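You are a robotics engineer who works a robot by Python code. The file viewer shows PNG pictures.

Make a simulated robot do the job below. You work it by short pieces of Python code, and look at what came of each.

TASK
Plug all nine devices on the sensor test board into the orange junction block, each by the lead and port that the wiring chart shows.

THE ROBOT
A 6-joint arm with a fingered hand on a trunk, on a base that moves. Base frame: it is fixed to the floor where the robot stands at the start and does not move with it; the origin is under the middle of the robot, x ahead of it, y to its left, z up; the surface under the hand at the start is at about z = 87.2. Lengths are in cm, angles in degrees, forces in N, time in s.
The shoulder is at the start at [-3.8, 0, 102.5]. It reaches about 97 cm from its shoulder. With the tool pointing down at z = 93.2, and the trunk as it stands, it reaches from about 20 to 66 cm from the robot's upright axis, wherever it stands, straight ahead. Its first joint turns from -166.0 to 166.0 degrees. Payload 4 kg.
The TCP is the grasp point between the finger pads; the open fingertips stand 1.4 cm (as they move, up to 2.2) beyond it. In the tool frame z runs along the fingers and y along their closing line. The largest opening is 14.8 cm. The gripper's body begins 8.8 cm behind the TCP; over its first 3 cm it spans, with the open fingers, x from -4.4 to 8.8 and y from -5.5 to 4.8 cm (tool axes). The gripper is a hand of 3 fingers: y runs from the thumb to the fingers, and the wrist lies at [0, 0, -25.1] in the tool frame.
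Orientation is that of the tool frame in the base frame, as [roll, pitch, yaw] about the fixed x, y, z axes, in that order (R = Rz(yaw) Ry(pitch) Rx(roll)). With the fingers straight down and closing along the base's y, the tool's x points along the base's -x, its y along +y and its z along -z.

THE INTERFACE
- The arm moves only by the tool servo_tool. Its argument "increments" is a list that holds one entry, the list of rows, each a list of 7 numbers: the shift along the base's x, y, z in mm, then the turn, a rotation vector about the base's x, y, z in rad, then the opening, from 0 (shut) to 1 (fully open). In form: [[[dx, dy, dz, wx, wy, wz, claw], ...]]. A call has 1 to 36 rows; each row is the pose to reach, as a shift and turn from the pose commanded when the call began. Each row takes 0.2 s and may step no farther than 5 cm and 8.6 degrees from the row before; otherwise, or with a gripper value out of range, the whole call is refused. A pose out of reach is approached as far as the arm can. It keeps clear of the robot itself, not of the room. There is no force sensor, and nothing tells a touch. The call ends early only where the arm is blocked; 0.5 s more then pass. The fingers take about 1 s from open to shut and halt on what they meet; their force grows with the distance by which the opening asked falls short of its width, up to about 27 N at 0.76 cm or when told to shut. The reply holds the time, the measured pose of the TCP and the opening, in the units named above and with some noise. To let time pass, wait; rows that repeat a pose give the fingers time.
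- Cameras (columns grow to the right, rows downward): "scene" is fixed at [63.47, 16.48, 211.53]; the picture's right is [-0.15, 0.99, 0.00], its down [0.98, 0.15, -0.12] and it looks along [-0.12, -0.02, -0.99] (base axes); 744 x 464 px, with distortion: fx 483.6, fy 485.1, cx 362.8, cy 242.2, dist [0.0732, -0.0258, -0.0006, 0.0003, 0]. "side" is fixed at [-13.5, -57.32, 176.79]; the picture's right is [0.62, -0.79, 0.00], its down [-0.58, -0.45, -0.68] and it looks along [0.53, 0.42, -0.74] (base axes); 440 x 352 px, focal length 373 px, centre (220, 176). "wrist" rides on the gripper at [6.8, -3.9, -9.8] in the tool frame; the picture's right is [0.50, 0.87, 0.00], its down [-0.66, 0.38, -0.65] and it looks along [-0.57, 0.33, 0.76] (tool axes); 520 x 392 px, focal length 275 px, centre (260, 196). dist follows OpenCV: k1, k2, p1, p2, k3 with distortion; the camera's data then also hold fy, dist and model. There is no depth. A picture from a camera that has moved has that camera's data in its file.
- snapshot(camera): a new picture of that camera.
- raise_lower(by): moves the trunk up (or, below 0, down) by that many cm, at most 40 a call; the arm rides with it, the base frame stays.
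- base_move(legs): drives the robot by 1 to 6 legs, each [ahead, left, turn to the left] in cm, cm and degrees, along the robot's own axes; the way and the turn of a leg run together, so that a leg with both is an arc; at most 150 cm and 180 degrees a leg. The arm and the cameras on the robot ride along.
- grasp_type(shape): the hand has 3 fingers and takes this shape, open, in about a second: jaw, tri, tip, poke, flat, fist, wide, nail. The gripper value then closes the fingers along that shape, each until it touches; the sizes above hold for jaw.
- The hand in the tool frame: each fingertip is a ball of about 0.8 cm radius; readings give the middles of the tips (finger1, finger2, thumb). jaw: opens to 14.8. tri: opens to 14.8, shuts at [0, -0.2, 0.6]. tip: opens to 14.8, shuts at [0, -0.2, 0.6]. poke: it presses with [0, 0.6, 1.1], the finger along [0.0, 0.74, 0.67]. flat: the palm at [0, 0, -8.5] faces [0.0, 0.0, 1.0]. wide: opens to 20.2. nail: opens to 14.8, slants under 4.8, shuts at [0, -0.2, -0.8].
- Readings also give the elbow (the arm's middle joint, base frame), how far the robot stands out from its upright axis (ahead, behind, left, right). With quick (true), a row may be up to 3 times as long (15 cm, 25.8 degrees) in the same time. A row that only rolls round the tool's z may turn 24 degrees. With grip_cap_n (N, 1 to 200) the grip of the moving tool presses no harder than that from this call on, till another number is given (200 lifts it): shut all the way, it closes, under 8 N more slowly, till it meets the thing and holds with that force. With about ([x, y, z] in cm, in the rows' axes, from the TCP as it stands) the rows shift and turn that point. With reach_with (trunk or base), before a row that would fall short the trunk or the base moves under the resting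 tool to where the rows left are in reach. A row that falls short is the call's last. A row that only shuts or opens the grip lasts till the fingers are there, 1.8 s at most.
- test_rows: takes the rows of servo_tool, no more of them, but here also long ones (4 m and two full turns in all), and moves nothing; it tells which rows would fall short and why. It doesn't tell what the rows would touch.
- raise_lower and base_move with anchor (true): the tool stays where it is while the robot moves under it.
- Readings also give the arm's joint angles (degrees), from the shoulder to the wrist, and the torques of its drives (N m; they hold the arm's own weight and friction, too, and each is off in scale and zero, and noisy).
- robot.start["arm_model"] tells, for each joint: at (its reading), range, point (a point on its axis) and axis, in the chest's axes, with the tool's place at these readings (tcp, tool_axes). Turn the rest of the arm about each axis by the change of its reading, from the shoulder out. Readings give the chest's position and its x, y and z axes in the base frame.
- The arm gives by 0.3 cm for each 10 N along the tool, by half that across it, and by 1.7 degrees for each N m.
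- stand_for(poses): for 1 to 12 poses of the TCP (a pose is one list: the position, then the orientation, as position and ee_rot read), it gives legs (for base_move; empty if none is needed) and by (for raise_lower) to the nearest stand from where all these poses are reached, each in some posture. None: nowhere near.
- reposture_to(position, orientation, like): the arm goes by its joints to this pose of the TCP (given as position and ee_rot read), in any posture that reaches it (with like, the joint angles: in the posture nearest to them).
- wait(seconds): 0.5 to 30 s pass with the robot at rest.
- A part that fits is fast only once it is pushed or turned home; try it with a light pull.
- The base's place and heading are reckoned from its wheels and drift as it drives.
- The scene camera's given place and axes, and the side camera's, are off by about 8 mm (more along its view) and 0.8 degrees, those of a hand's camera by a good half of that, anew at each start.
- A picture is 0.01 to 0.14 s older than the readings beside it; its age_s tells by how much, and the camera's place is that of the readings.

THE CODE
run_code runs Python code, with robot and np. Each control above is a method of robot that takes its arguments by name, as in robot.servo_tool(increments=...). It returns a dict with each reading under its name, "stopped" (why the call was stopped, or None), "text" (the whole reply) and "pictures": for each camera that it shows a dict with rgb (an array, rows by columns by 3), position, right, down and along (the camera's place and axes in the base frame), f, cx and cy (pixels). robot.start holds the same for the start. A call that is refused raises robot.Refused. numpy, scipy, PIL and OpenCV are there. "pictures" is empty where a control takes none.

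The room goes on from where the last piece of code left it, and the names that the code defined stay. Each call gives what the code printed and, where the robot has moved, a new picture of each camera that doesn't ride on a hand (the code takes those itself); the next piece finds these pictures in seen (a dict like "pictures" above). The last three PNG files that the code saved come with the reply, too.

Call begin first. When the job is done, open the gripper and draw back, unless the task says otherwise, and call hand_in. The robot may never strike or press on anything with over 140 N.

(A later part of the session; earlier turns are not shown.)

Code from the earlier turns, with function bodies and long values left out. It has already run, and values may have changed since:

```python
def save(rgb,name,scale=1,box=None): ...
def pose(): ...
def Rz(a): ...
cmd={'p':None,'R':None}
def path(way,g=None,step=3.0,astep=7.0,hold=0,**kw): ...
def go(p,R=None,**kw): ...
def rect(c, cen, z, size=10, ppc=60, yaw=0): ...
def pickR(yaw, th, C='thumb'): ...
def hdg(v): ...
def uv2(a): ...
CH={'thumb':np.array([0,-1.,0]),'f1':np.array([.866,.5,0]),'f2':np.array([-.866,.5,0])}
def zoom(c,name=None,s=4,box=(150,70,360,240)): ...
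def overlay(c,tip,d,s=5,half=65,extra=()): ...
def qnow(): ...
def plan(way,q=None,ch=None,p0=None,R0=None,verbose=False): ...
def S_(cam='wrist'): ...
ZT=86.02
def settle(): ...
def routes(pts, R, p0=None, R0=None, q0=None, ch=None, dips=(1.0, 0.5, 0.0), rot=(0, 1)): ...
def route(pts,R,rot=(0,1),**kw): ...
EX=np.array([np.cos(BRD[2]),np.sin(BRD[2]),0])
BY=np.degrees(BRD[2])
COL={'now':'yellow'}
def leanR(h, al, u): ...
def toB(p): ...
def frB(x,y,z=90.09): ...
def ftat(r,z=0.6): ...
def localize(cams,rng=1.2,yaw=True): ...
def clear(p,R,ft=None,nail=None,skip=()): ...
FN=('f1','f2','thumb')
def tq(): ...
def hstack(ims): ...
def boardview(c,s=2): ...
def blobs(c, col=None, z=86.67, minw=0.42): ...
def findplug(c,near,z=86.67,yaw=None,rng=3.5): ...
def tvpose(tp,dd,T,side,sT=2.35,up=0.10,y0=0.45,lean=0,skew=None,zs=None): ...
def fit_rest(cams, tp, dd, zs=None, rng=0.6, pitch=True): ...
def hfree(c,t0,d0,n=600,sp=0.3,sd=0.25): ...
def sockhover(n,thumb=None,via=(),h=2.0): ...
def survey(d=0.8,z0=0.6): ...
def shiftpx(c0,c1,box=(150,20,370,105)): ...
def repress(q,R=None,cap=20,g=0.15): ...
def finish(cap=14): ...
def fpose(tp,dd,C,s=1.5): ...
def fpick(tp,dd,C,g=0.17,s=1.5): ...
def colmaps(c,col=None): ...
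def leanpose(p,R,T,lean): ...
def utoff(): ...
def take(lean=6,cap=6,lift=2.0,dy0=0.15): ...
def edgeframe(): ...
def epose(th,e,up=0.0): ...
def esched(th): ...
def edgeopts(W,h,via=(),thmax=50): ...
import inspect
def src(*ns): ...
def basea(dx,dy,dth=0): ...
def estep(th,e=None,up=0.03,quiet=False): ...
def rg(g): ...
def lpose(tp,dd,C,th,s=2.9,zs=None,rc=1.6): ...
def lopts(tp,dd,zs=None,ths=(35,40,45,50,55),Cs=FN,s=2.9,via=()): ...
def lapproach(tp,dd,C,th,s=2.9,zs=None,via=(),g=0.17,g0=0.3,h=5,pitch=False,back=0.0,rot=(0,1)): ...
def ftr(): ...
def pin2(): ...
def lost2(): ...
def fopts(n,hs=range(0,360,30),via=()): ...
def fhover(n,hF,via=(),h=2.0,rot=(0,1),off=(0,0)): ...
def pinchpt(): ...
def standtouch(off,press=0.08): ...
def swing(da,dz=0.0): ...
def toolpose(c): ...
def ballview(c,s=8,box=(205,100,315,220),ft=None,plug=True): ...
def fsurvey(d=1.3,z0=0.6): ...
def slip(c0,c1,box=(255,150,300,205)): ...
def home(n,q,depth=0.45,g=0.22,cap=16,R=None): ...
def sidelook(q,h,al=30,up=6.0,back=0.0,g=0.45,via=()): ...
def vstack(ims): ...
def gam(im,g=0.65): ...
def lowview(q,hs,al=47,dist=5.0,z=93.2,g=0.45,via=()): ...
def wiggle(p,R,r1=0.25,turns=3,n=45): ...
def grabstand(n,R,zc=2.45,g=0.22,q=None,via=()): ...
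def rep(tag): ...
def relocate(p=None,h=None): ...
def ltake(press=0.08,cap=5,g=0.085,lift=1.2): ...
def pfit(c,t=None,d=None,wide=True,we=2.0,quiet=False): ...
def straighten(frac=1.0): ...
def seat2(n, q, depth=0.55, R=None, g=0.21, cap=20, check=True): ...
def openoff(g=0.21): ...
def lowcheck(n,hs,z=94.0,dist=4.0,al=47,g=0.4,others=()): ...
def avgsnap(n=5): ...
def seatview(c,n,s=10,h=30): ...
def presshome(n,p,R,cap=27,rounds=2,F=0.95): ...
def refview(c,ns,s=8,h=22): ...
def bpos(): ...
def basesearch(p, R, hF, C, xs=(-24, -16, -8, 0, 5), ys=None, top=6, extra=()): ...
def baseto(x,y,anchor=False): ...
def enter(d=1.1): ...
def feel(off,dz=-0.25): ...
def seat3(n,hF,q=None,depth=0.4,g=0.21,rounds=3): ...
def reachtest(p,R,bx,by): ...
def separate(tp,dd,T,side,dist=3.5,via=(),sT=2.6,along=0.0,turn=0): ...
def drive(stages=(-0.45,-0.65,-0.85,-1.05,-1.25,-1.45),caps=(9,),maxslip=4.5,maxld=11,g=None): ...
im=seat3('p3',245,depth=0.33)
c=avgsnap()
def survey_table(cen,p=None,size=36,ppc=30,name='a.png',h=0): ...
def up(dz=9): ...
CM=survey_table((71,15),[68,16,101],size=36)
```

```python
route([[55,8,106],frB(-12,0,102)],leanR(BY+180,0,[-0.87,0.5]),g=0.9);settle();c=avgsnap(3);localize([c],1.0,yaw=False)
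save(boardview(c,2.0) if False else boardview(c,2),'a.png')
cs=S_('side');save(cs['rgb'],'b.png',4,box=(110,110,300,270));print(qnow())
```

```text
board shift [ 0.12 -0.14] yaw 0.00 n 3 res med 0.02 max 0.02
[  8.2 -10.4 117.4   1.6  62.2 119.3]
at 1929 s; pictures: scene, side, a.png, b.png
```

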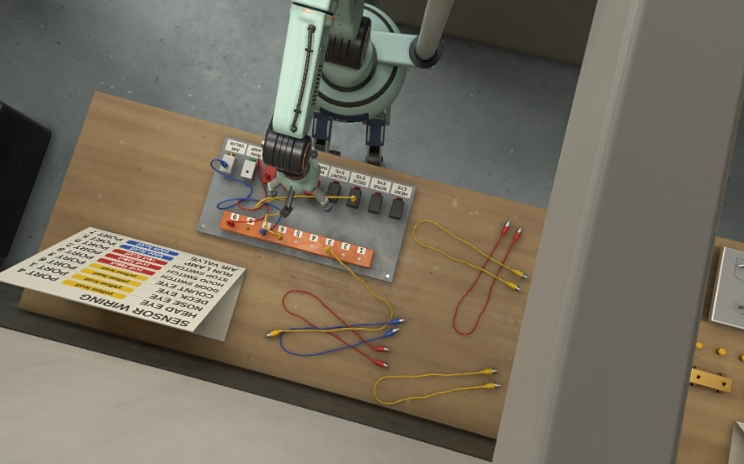

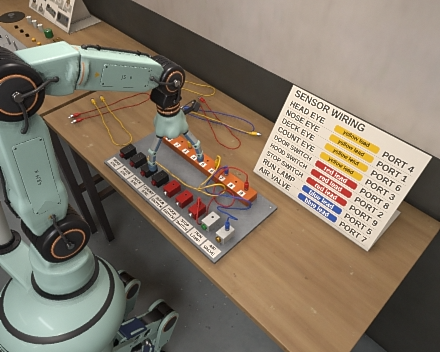

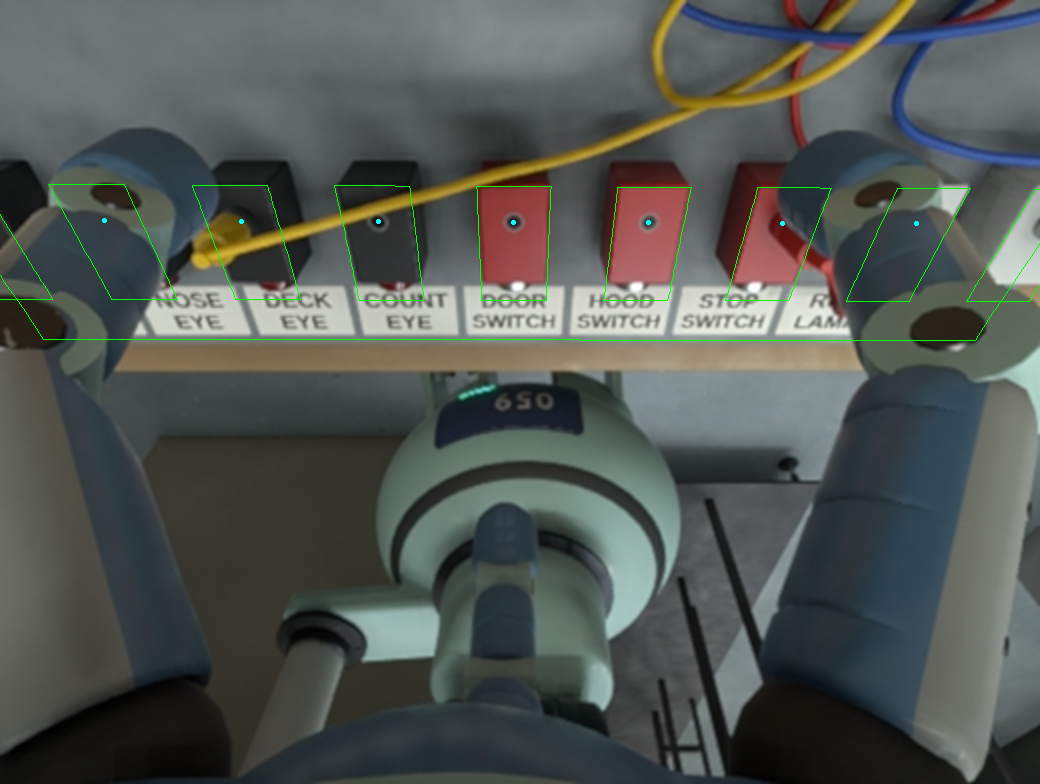

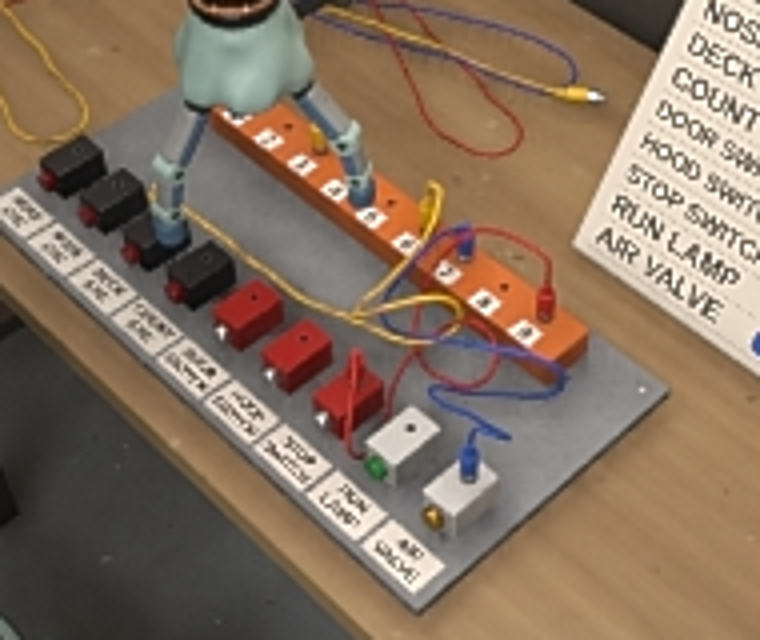

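```python
def stroke(pts,fin,hout,lean=15,g=0.5,via=(),step=0.6,dry=False,skip=()):
    # the middle of one fingertip follows pts; the hand leans toward hout, that finger's side, so it is the lowest
    R=leanR(hout,lean,CH[fin][:2]);f_=rg(g)*CH[fin]+[0,0,0.55];ps=[np.array(q,float)-R@f_ for q in pts]
    print('clear',[clear(p,R,ftat(rg(g),0.55),skip=skip)[:2] for p in ps])
    if dry: return
    route(list(via)+[ps[0]+[0,0,5]],R,g=g);go(ps[0],R,step=0.8,hold=1)
    for p in ps[1:]: go(p,R,step=step,hold=1)
    print('err',pose()[0]-cmd['p']);return R
stroke([frB(-16.2,2.85,91.0),frB(-11.5,2.5,90.6),frB(-8.7,2.0,89.6)],'f2',BY+180,lean=22,g=0.4)
c1=S_();go(cmd['p']-0.8*EX,step=0.4);go(cmd['p']+[0,0,3]-1.0*EX,step=0.8);up(6);c=S_()
cs=S_('side');save(hstack([boardview(c,2),zoom(cs,s=4,box=(110,110,300,270))]),'a.png')
```

```text
clear [(0.83, 'DOOR'), (0.62, 'DOOR'), (0.86, 'block')]
err [-0.16  0.13  0.11]
at 1939 s; pictures: scene, side, a.png
```

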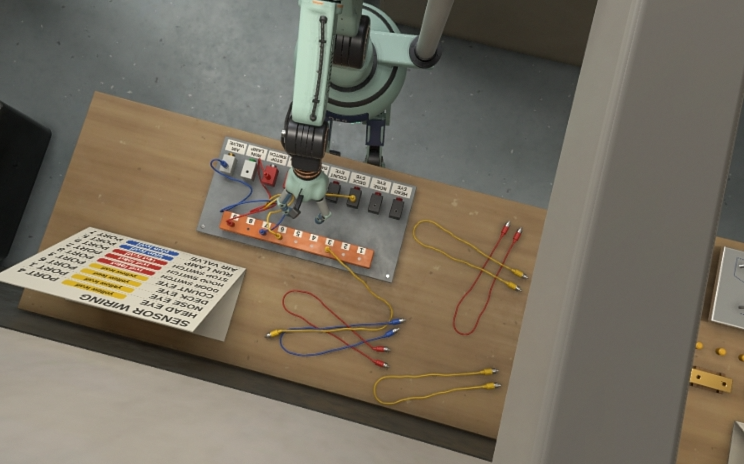

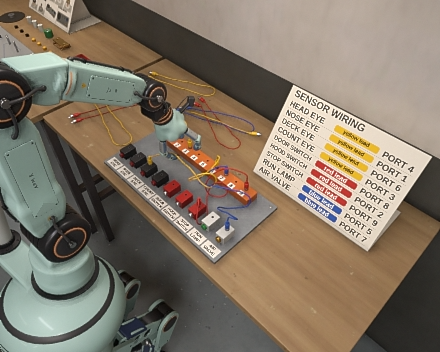

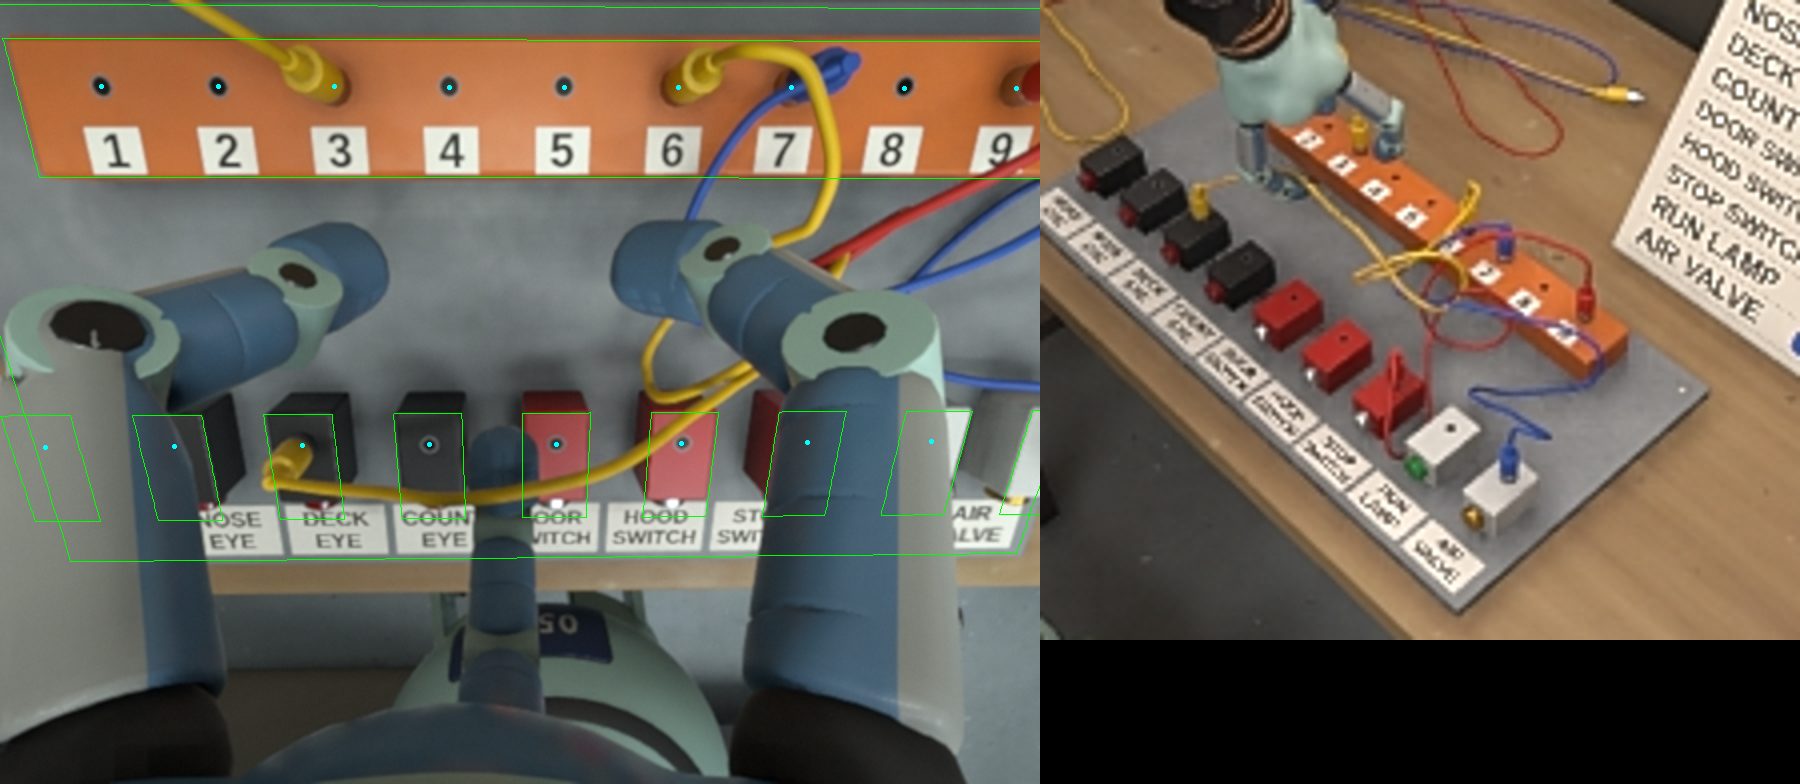

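```python
def tipgo(q,fin,hout,lean,g,**kw):
    R=leanR(hout,lean,CH[fin][:2]);f_=rg(g)*CH[fin]+[0,0,0.55];p=np.array(q,float)-R@f_;cl=clear(p,R,ftat(rg(g),0.55));print(cl)
    if cl[0]<0.2: raise RuntimeError('no room')
    go(p,R,g=g,hold=2,**kw)
tipgo(frB(-6,3,97),'f2',BY+180,22,0.4,step=1)
tipgo(frB(-6,3,96.5),'f2',BY+180,0,0.4,step=1)
tipgo(frB(-6,3,96.5),'f2',BY+180,-3,0.75,step=1);c=S_()
cs=S_('side');save(hstack([boardview(c,2),zoom(cs,s=4,box=(110,110,300,270))]),'a.png')
```

```text
(4.93, 'plug p3', 14)
(2.48, 'plug p3', 14)
(2.97, 'plug p3', 14)
at 1943 s; pictures: scene, side, a.png
```

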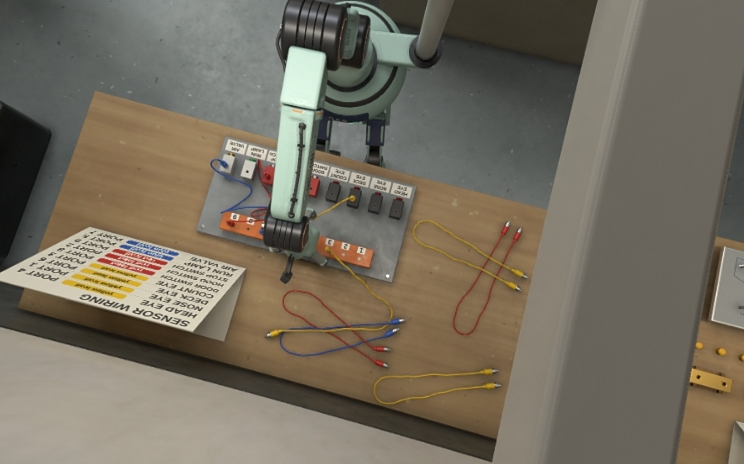

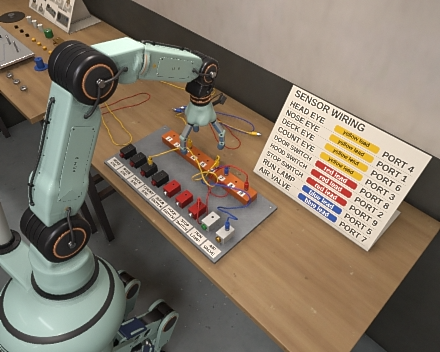

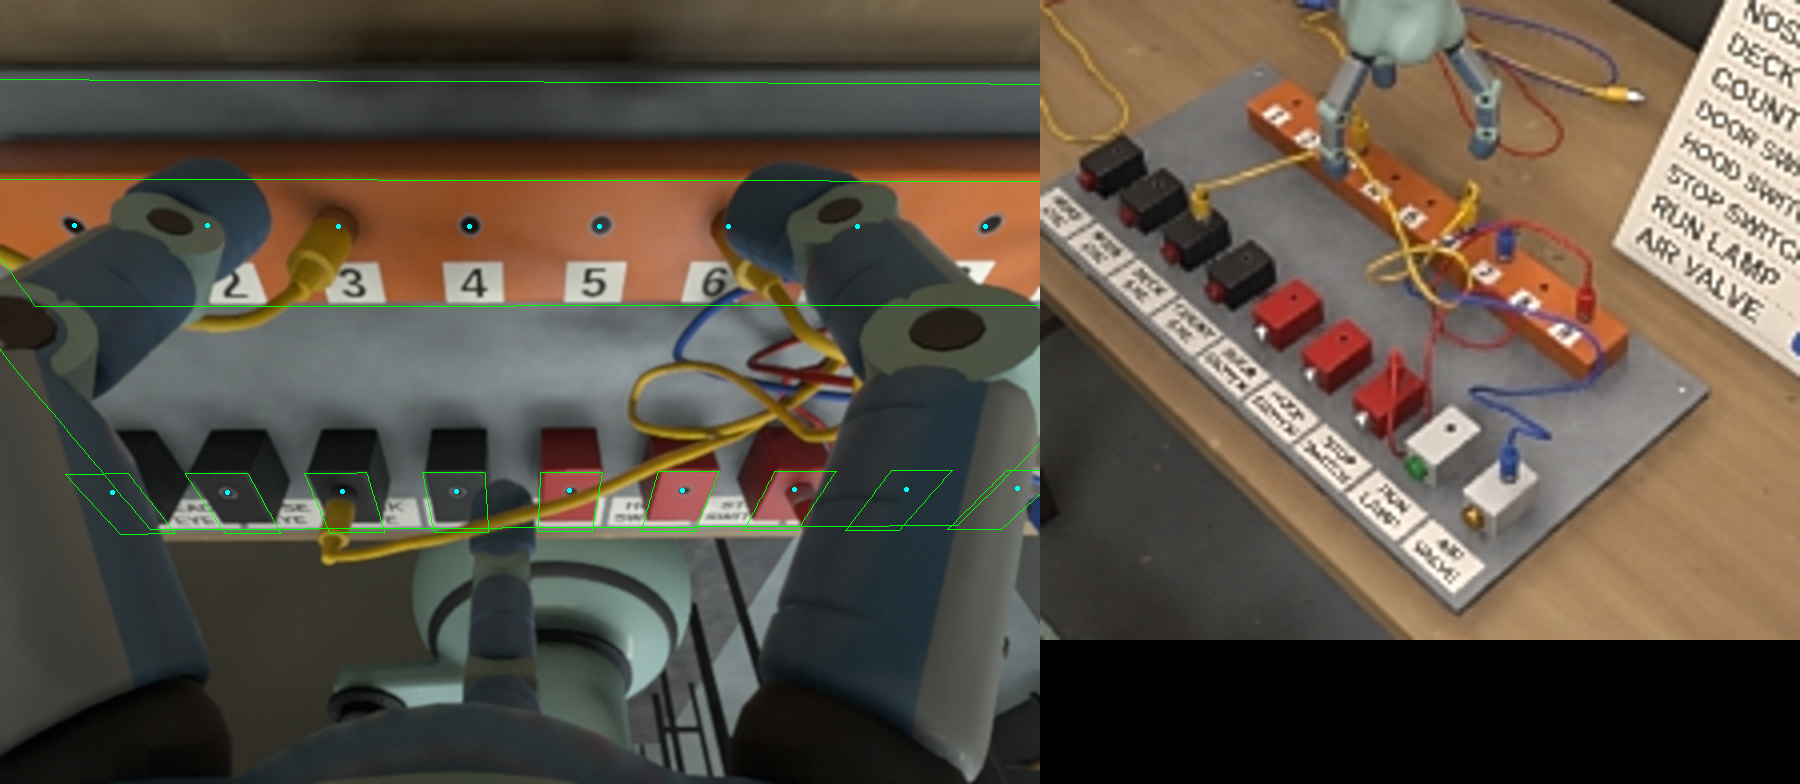

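```python
tipgo(frB(-7.0,3,97.5),'f2',BY+180,-8,1.0,step=1)
tipgo(frB(-10.5,3,98.5),'f2',BY+180,-8,1.0,step=2.5);c=S_()
cs=S_('side');save(hstack([boardview(c,2),zoom(cs,s=4,box=(110,110,300,270))]),'a.png')
```

```text
(4.28, 'plug p6', 0)
(2.57, 'plug p6', 0)
at 1946 s; pictures: scene, side, a.png
```

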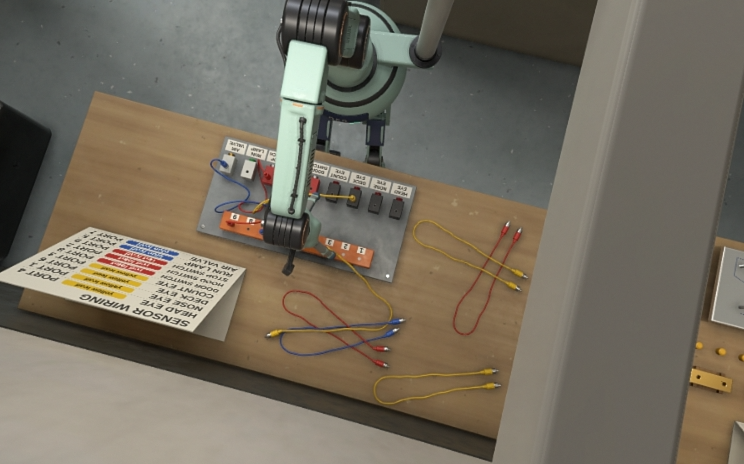

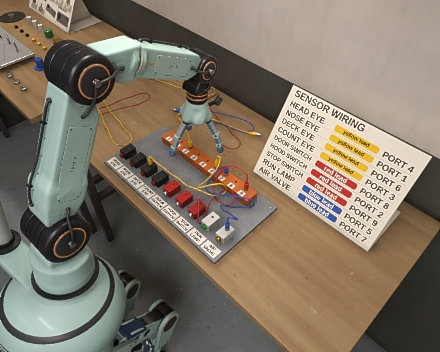

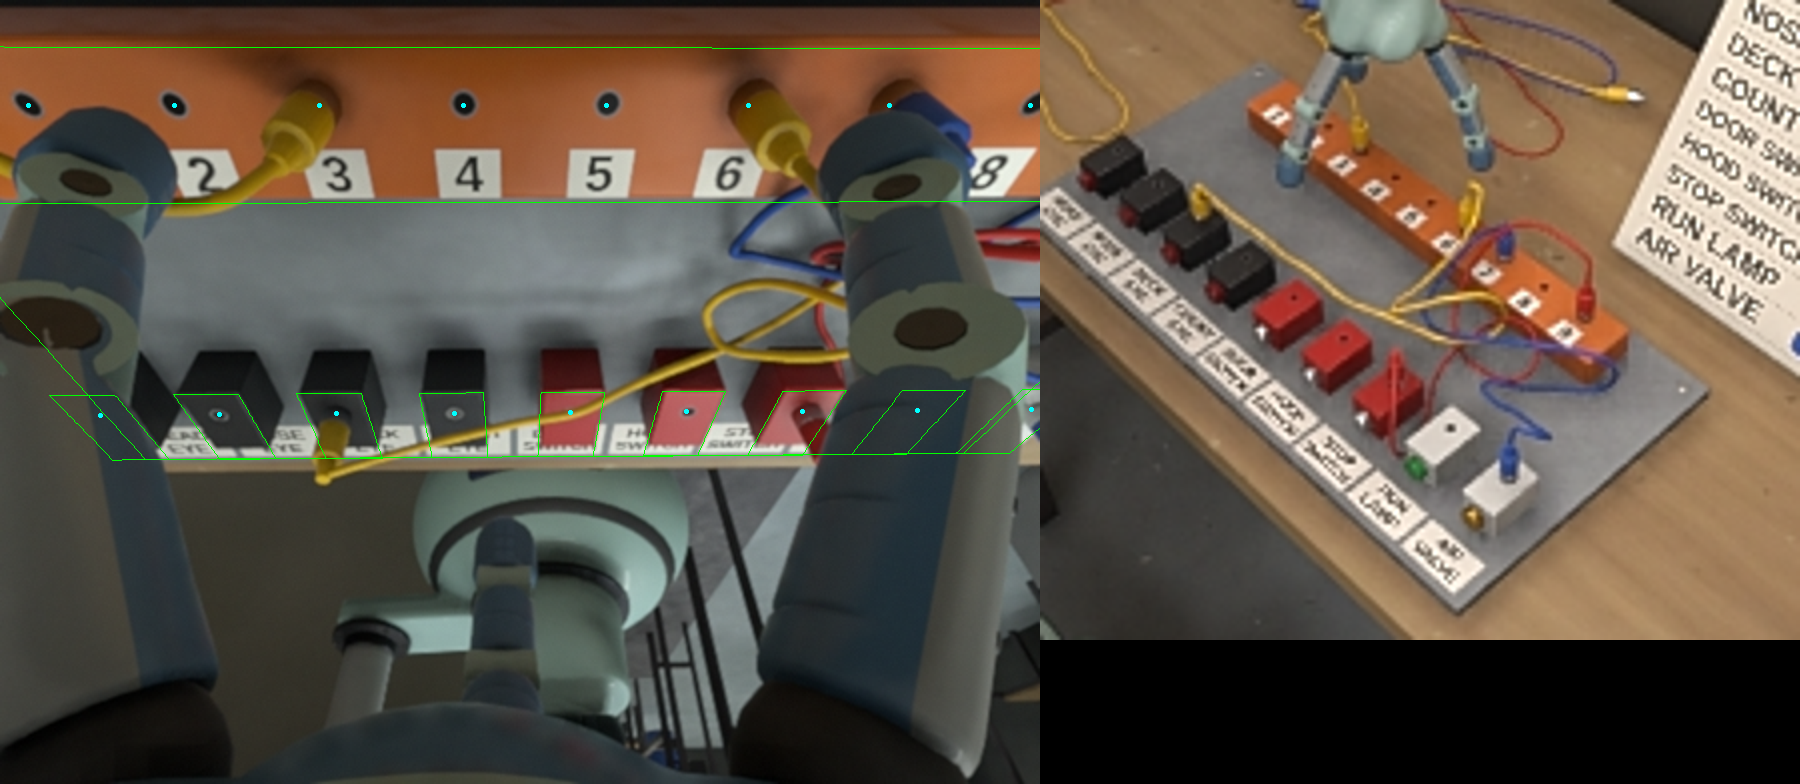

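```python
up(6);route([[60,0,104],[68,-3,100]],leanR(-20,0,[-0.87,0.5]),g=0.7);settle();c=S_()
COL['now']='yellow';tp,dd=findplug(c,(74.5,-5.7),yaw=-85);lopts(tp,dd,ZT,ths=(46,49),Cs=('thumb','f1'))
save(hstack([overlay(c,tp,dd,s=4,half=60),zoom(c,s=2,box=(0,0,520,392))]),'a.png')
```

```text
plug [75.62 -8.5  86.67] -62.6 0.8
thumb 46 (9.63, 'chart', 16) (-0.0, 'table', 0) (77, array([ -6.,  44.,  68., -58.,  54., -77.]), None)
thumb 49 (9.76, 'chart', 14) (-0.0, 'table', 0) (77, array([ -7.,  45.,  69., -62.,  55., -73.]), None)
f1 46 (9.63, 'chart', 2) (-0.0, 'table', 14) (-163, array([ -6.,  44.,  68., -58.,  54., 163.]), None)
f1 49 (9.76, 'chart', 0) (-0.0, 'table', 14) (-163, array([ -7.,  45.,  69., -62.,  55., 167.]), None)
at 1954 s; pictures: scene, side, a.png
```

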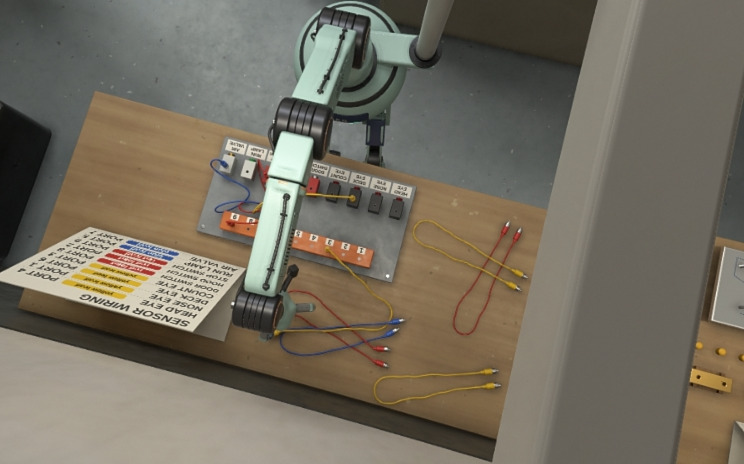

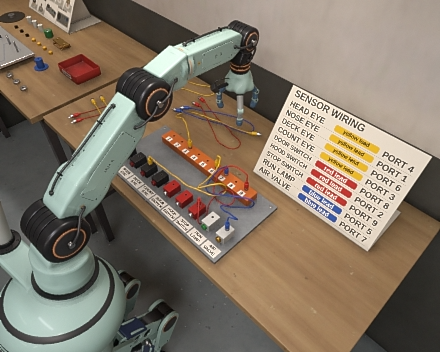

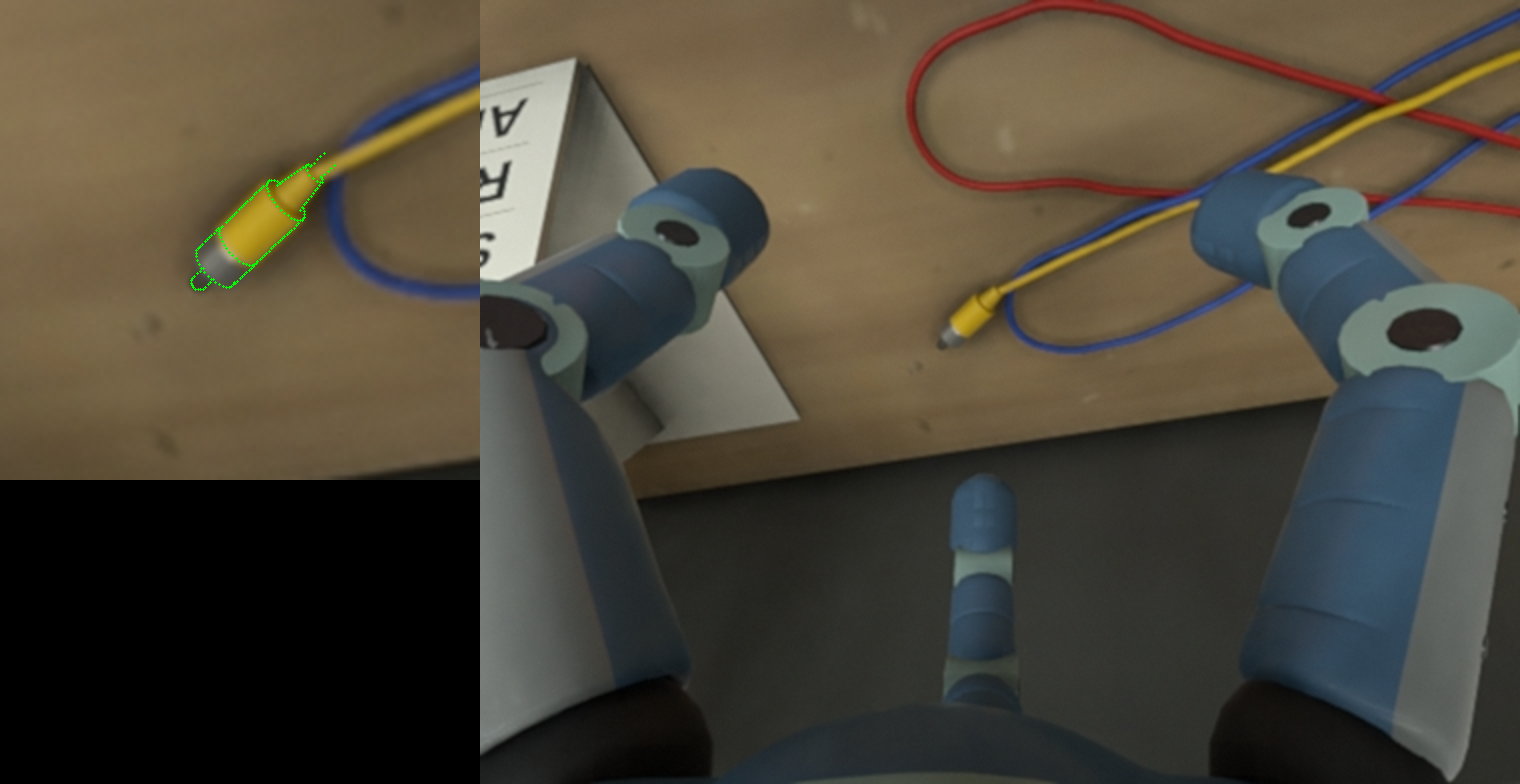

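```python
im0=lapproach(tp,dd,'thumb',46,2.75,ZT);im=ltake();save(hstack([im0,im]),'a.png')
```

```text
5cm [75.54 -8.6  86.67] -62.2 -0.0 0.73
2.0 [75.47 -8.41 86.67] -62.0 -0.0 0.76 off [-0.08  0.19  0.  ] (9.6, 'chart', 22)
0.7 [75.57 -8.44 86.67] -62.6 -0.0 0.82 off [ 0.13 -0.02  0.  ] (9.6, 'chart', 16)
touch 0.28:0.5 0.16:0.5 0.04:0.7 -0.08:1.7 pose z 0.09
zc 0.02 heights [0.82 0.81 2.73]
fit [ 0.19 -0.87  3.37] s 3.25 off 0.36 skew 2 gap 2.63 F 1.75 phi 32 sc 0.62 [1.47 1.36 1.1 ]
fit [-0.05 -0.94  3.54] s 3.44 off 0.29 skew -2 gap 2.63 F 1.70 phi 30 sc 0.63 [1.47 1.36 1.1 ]
[[1.36, 0.56, 0.42], [-1.27, 0.49, 0.42], [-0.03, -1.1, 0.42]]
at 1975 s; pictures: scene, side
```

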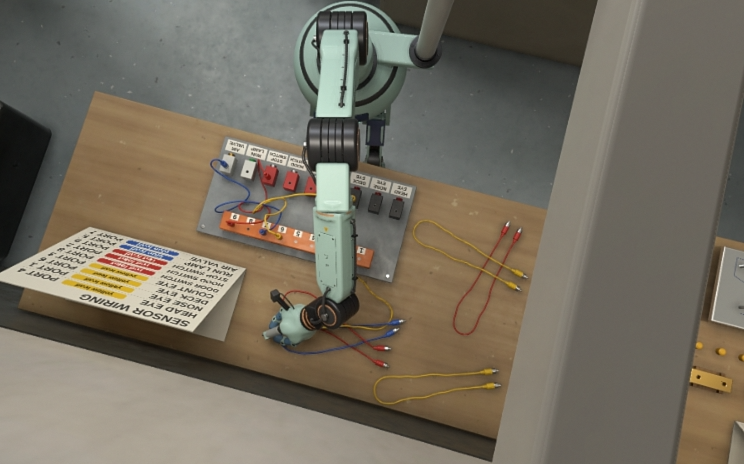

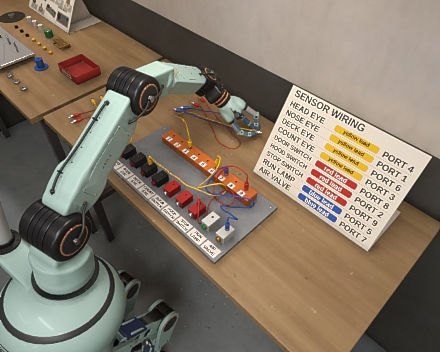

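```python
c=S_();i1=pfit(c);save(im,'a.png');save(hstack([i1,zoom(c,s=2,box=(100,40,420,300))]),'b.png')
```

```text
fit [-0.06 -0.94  3.54] s 3.43 off 0.29 skew -3 gap 2.63 F 1.70 phi 30 sc 0.64 [1.47 1.36 1.1 ]
at 1975 s; pictures: a.png, b.png
```

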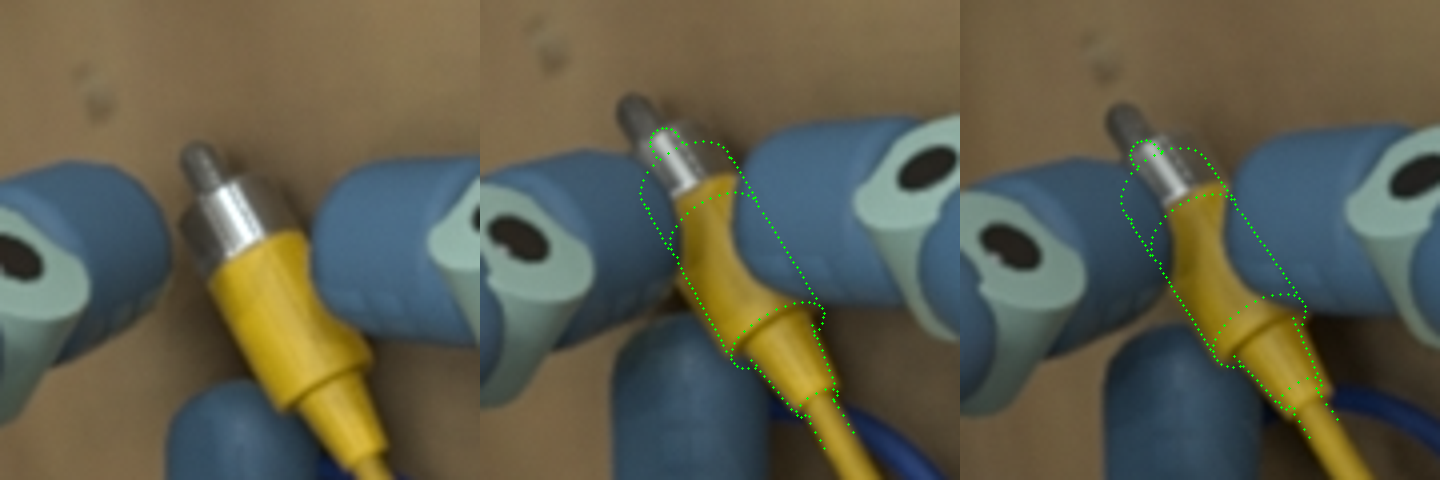

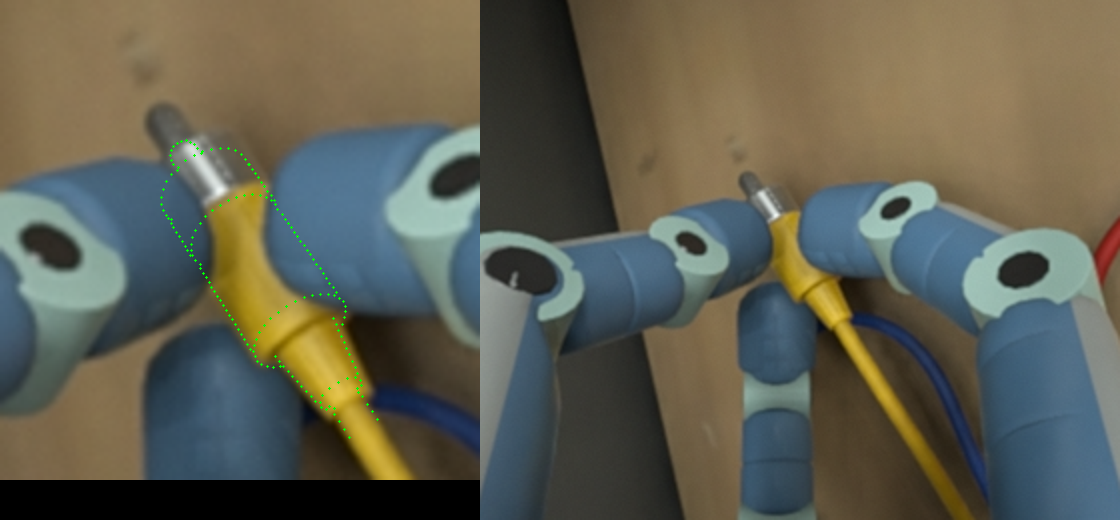

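```python
d0=np.array([0.25,-0.68,0.69]);d0/=np.linalg.norm(d0)
im=hfree(c,np.array([0,0.55,0.45])+3.1*d0,d0);print(pin2());i2=pfit(c)
save(hstack([im,i2]),'a.png')
```

```text
free fit [ 0.64 -1.62  2.74] [ 0.14 -0.69  0.71] phi 44.8 score 0.70
s 3.22 off 0.08 skew 7 gap 2.63 F 1.30 phi 45
fit [ 0.53 -1.59  2.91] s 3.29 off 0.27 skew 7 gap 2.63 F 1.44 phi 46 sc 0.69 [1.47 1.36 1.1 ]
at 1975 s; pictures: a.png
```

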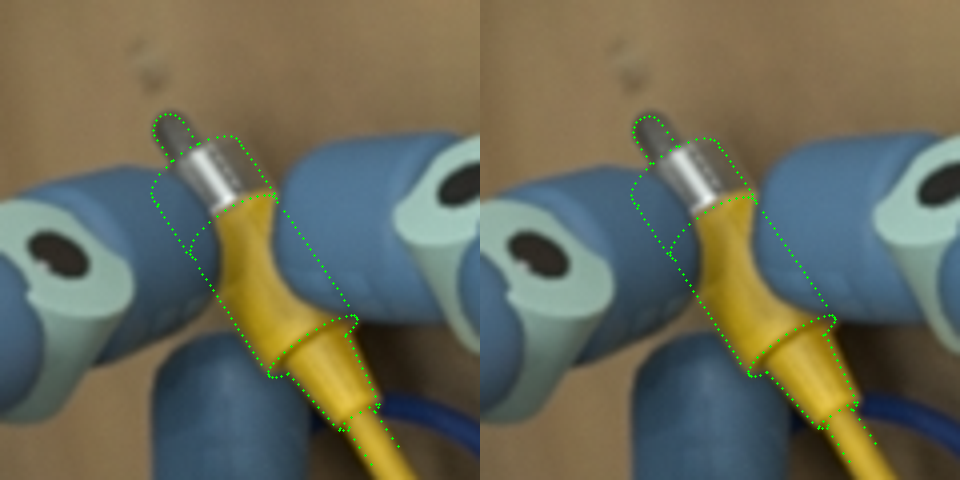

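```python
_s=inspect.getsource(pfit).replace("rg_.normal(0,0.3,2)] for i in range(300)","rg_.normal(0,0.42,2)] for i in range(450)").replace("prior=prior)","prior=prior,ntop=5)").replace("0.15*(s[0]-s[1])**2","0.08*(s[0]-s[1])**2")
exec(_s)
p=cmd['p'].copy();go(p+[-0.5,0.7,3],step=1.0)
route([[70,-2,96],[62,0,100]],pickR(262,0),step=1.5)
route([[50,1,102]],pickR(235,0),step=1.5)
c=S_();im=pfit(c);save(hstack([im,boardview(c,2)]),'a.png');fopts('COUNT',(120,140,215,230,245,260))
cs=S_('scene');save(cs['rgb'],'c.png',4,box=(230,170,450,390))
```

```text
fit [-0.41 -2.92  2.95] s 4.33 off 0.08 skew -3 gap 2.52 F 1.25 phi 59 sc 0.32 [1.37 1.54 1.47]
120 cam hdg 47 (0.55, 'DECK', 19) (-115, array([-44.,  -0., 142., -71.,  74., 154.]))
140 cam hdg 67 (0.58, 'COUNT', 16) no route
215 cam hdg 142 (0.68, 'DOOR', 18) no route
230 cam hdg 157 (0.47, 'DOOR', 19) (-5, array([  41.,   -3.,  144.,   73.,   71., -144.]))
245 cam hdg 172 (0.47, 'DOOR', 19) (10, array([  38.,    4.,  135.,   63.,   78., -145.]))
260 cam hdg -173 (0.47, 'DOOR', 19) (25, array([  35.,   10.,  125.,   53.,   84., -146.]))
at 1981 s; pictures: scene, side, a.png, c.png
```

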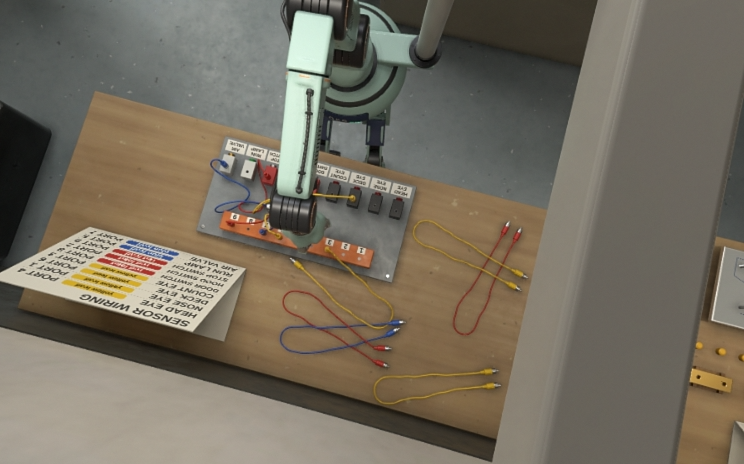

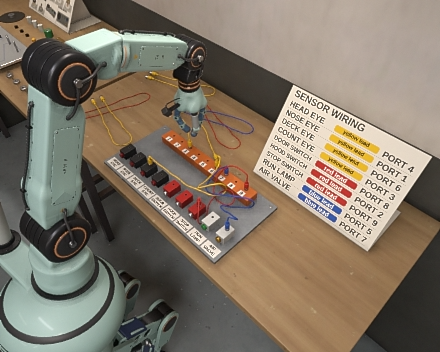

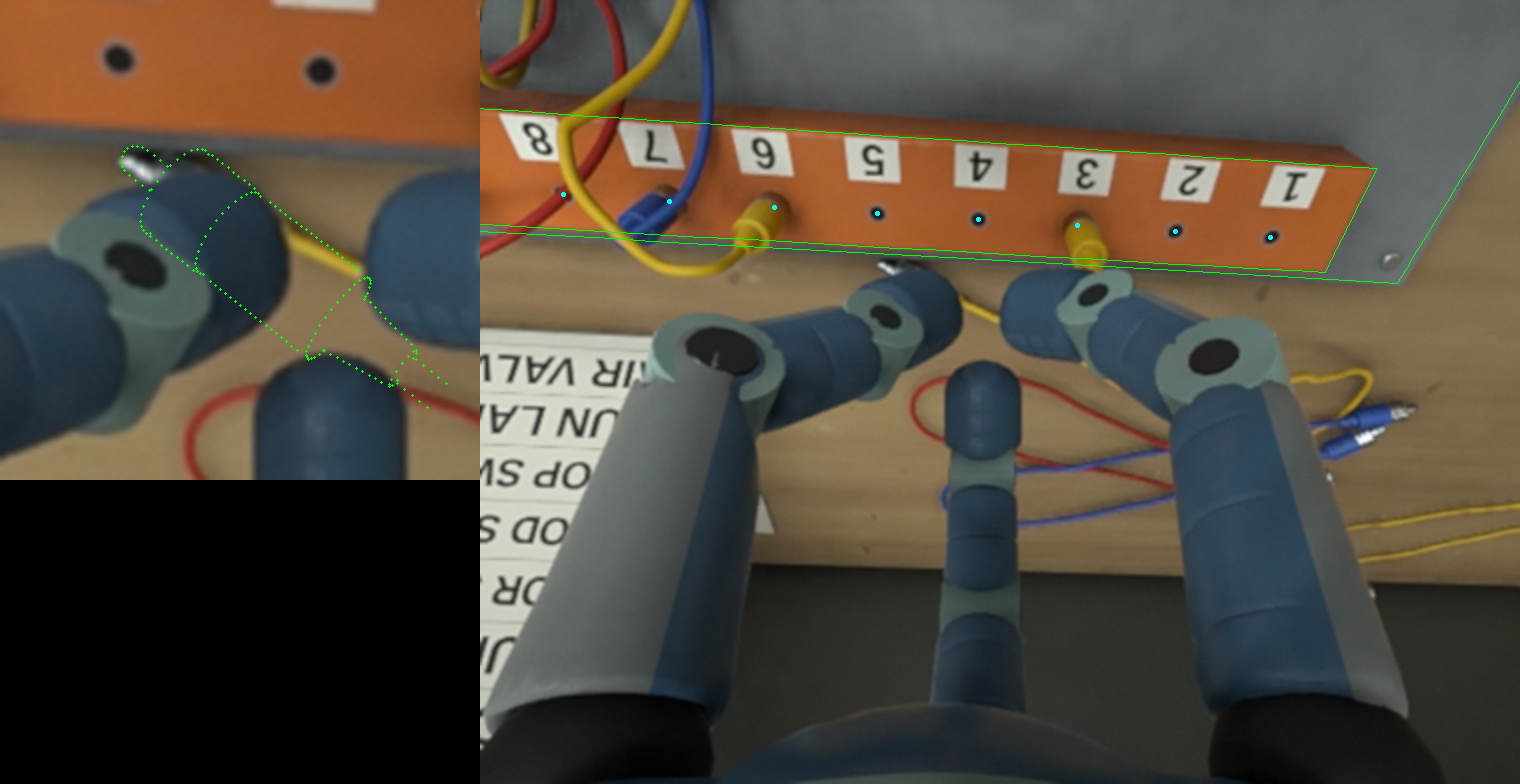

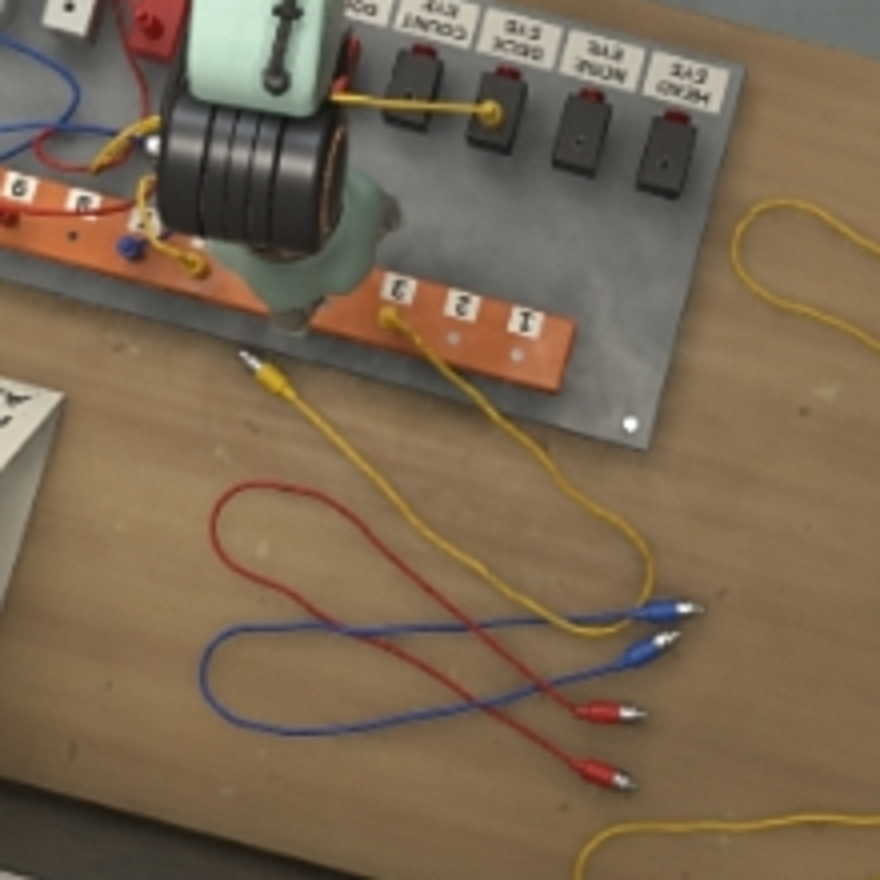

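```python
route([[55,-1,99]],leanR(-10,0,[-0.87,0.5]),g=0.7);settle();c=S_();localize([c],1.0,yaw=False)
tp,dd=findplug(c,(56.5,-2.5),yaw=-130,rng=4);print(toB(tp));lopts(tp,dd,ZT,ths=(40,44,48),Cs=('thumb','f1'),s=2.85)
save(hstack([overlay(c,tp,dd,s=4,half=60),boardview(c,2)]),'a.png')
```

```text
board shift [-0.05  0.01] yaw 0.00 n 4 res med 0.00 max 0.01
plug [54.81 -4.89 86.67] -123.0 0.8
[ 4.19 -0.84 86.67]
thumb 40 (-0.55, 'board', 1) (-0.42, 'board', 2) (7, array([ -7.,  41.,  70., -31.,  87., -40.]), None)
thumb 44 (-0.61, 'board', 1) (-0.51, 'board', 2) (7, array([ -8.,  44.,  68., -33.,  91., -39.]), None)
thumb 48 (-0.66, 'board', 1) (-0.59, 'board', 2) (7, array([ -9.,  46.,  65., -35.,  94., -39.]), None)
f1 40 (-0.55, 'board', 8) (-0.42, 'board', 9) (127, array([  -7.,   41.,   70.,  -31.,   87., -160.]), None)
f1 44 (-0.61, 'board', 8) (-0.51, 'board', 9) (127, array([  -8.,   44.,   68.,  -33.,   91., -159.]), None)
f1 48 (-0.66, 'board', 8) (-0.59, 'board', 9) (127, array([  -9.,   46.,   65.,  -35.,   94., -159.]), None)
at 1983 s; pictures: scene, side, a.png
```

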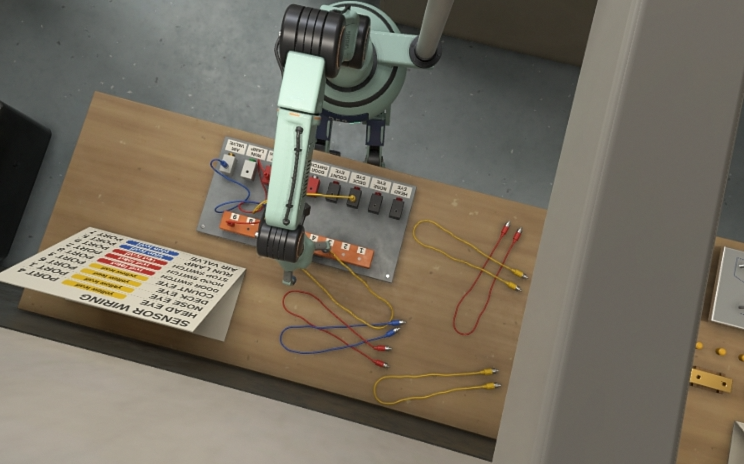

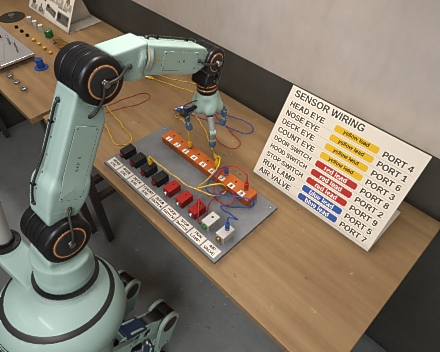

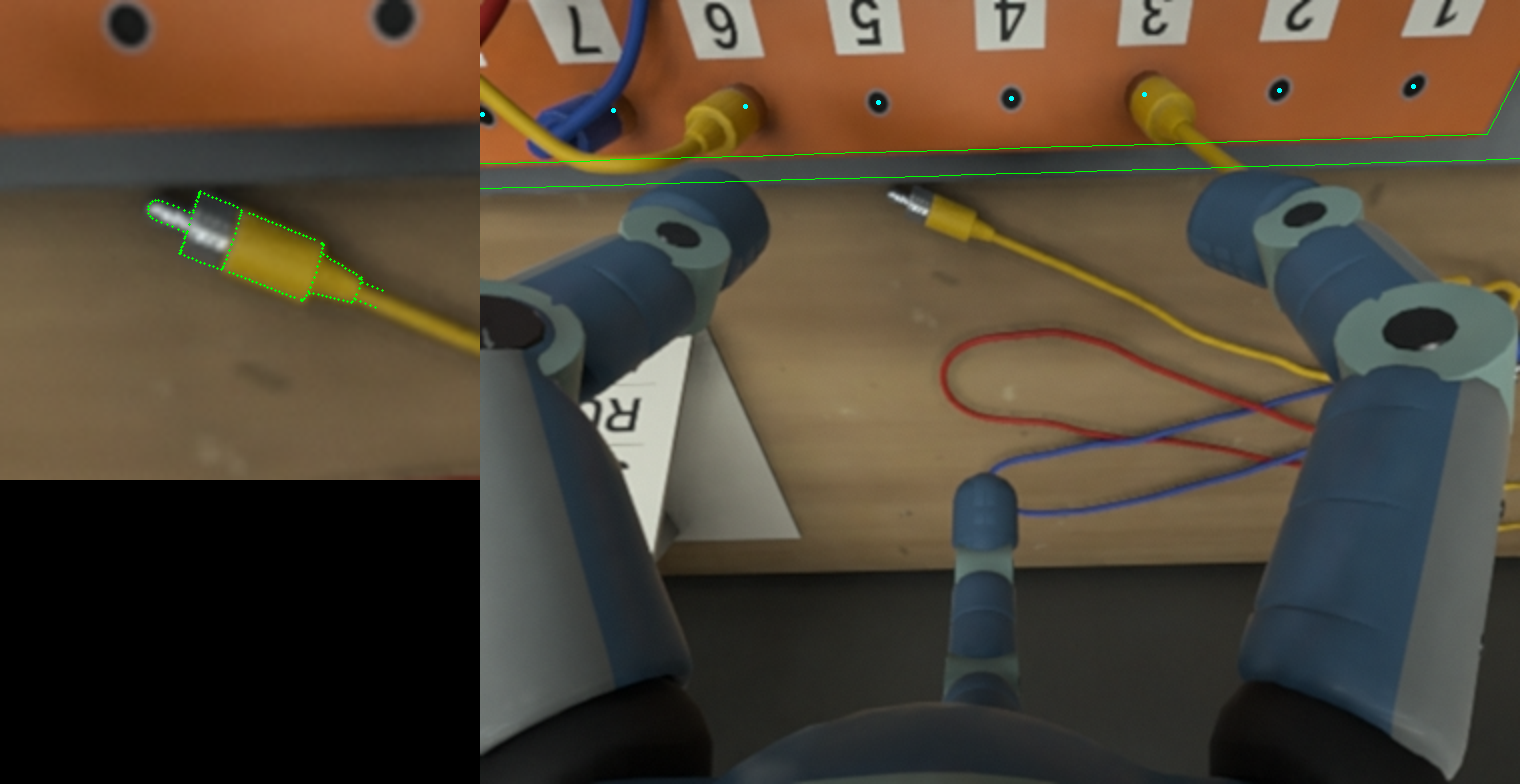

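```python
for T in FN:
  for sT in (2.8,3.2):
    p,R=tvpose(tp,dd,T,-1,sT,skew=-12,y0=0.5);w,Q,d=routes([p+[0,0,6]],R)
    print(T,sT,hdg(R@CH[T]),[clear(p+[0,0,h],R,ftat(rg(0.17)),False,skip=('table',))[:2] for h in (0.2,0.5,0.7)],Q[-1].round() if w else None)
```

```text
f1 2.8 135.00664401877444 [(-0.15, 'block'), (-0.05, 'board'), (0.03, 'board')] [  7.  21.  89.   1.  60. -82.]
f1 3.2 135.00664401877444 [(-0.1, 'board'), (0.11, 'board'), (0.18, 'board')] [  6.  21.  88.   1.  60. -82.]
f2 2.8 135.00809958042925 [(-0.15, 'block'), (-0.05, 'board'), (0.03, 'board')] [  7.  21.  89.   1.  60. 158.]
f2 3.2 135.00809958042925 [(-0.1, 'board'), (0.11, 'board'), (0.18, 'board')] [  6.  21.  88.   1.  60. 158.]
thumb 2.8 135.00737179960183 [(-0.15, 'block'), (-0.05, 'board'), (0.03, 'board')] [ 7. 21. 89.  1. 60. 38.]
thumb 3.2 135.00737179960183 [(-0.1, 'board'), (0.11, 'board'), (0.18, 'board')] [ 6. 21. 88.  1. 60. 38.]
at 1983 s; pictures: none, as the robot has not moved
```

```python
p,R=tvpose(tp,dd,'f1',-1,3.05,skew=-8,y0=0.5)
route([p+[0,0,7]],R,g=0.17,grip_cap_n=5);go(p+[0,0,2.0],R,step=1,hold=2);settle();c=S_();tp,dd,sc=fit_rest([c],tp,dd,ZT,0.8,False);print(tp,hdg(dd),sc)
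p,R=tvpose(tp,dd,'f1',-1,3.05,skew=-8,y0=0.5);v=uv2(hdg(dd)+90)
go(p+[0,0,0.5],R,step=0.4,hold=2);print(pose()[0]-cmd['p'],tq());c1=S_()
go(p+0.7*v+[0,0,0.25],step=0.25);go(p+2.8*v+[0,0,0.2],step=0.4,hold=1);go(p+2.55*v+[0,0,0.25],step=0.25,hold=1);c2=S_()
go(cmd['p']+[0,0,2],step=0.6);go(cmd['p']+[0,0,3],g=0.5,hold=1);settle();c=S_()
tp,dd=findplug(c,(tp-2.7*dd+2.4*v)[:2],yaw=hdg(dd),rng=2.5);lopts(tp,dd,ZT,ths=(42,46),Cs=('thumb',),s=2.85)
save(hstack([zoom(c1,s=2,box=(140,60,380,300)),zoom(c2,s=2,box=(140,60,380,300)),overlay(c,tp,dd,s=2,half=120)]),'a.png')
```

```text
[54.73 -4.84 86.67] -124.8458900544346 0.7674430744908425
[0.09 0.07 0.36] (-17.98, 2.12)
plug [56.44 -5.91 86.67] -124.3 0.76
thumb 42 (0.96, 'board', 2) (-0.0, 'table', 0) (-22, array([ -6.,  46.,  63., -32.,  91., -41.]), None)
thumb 46 (0.94, 'board', 2) (-0.0, 'table', 0) (-22, array([ -7.,  48.,  60., -34.,  95., -41.]), None)
at 1995 s; pictures: scene, side, a.png
```

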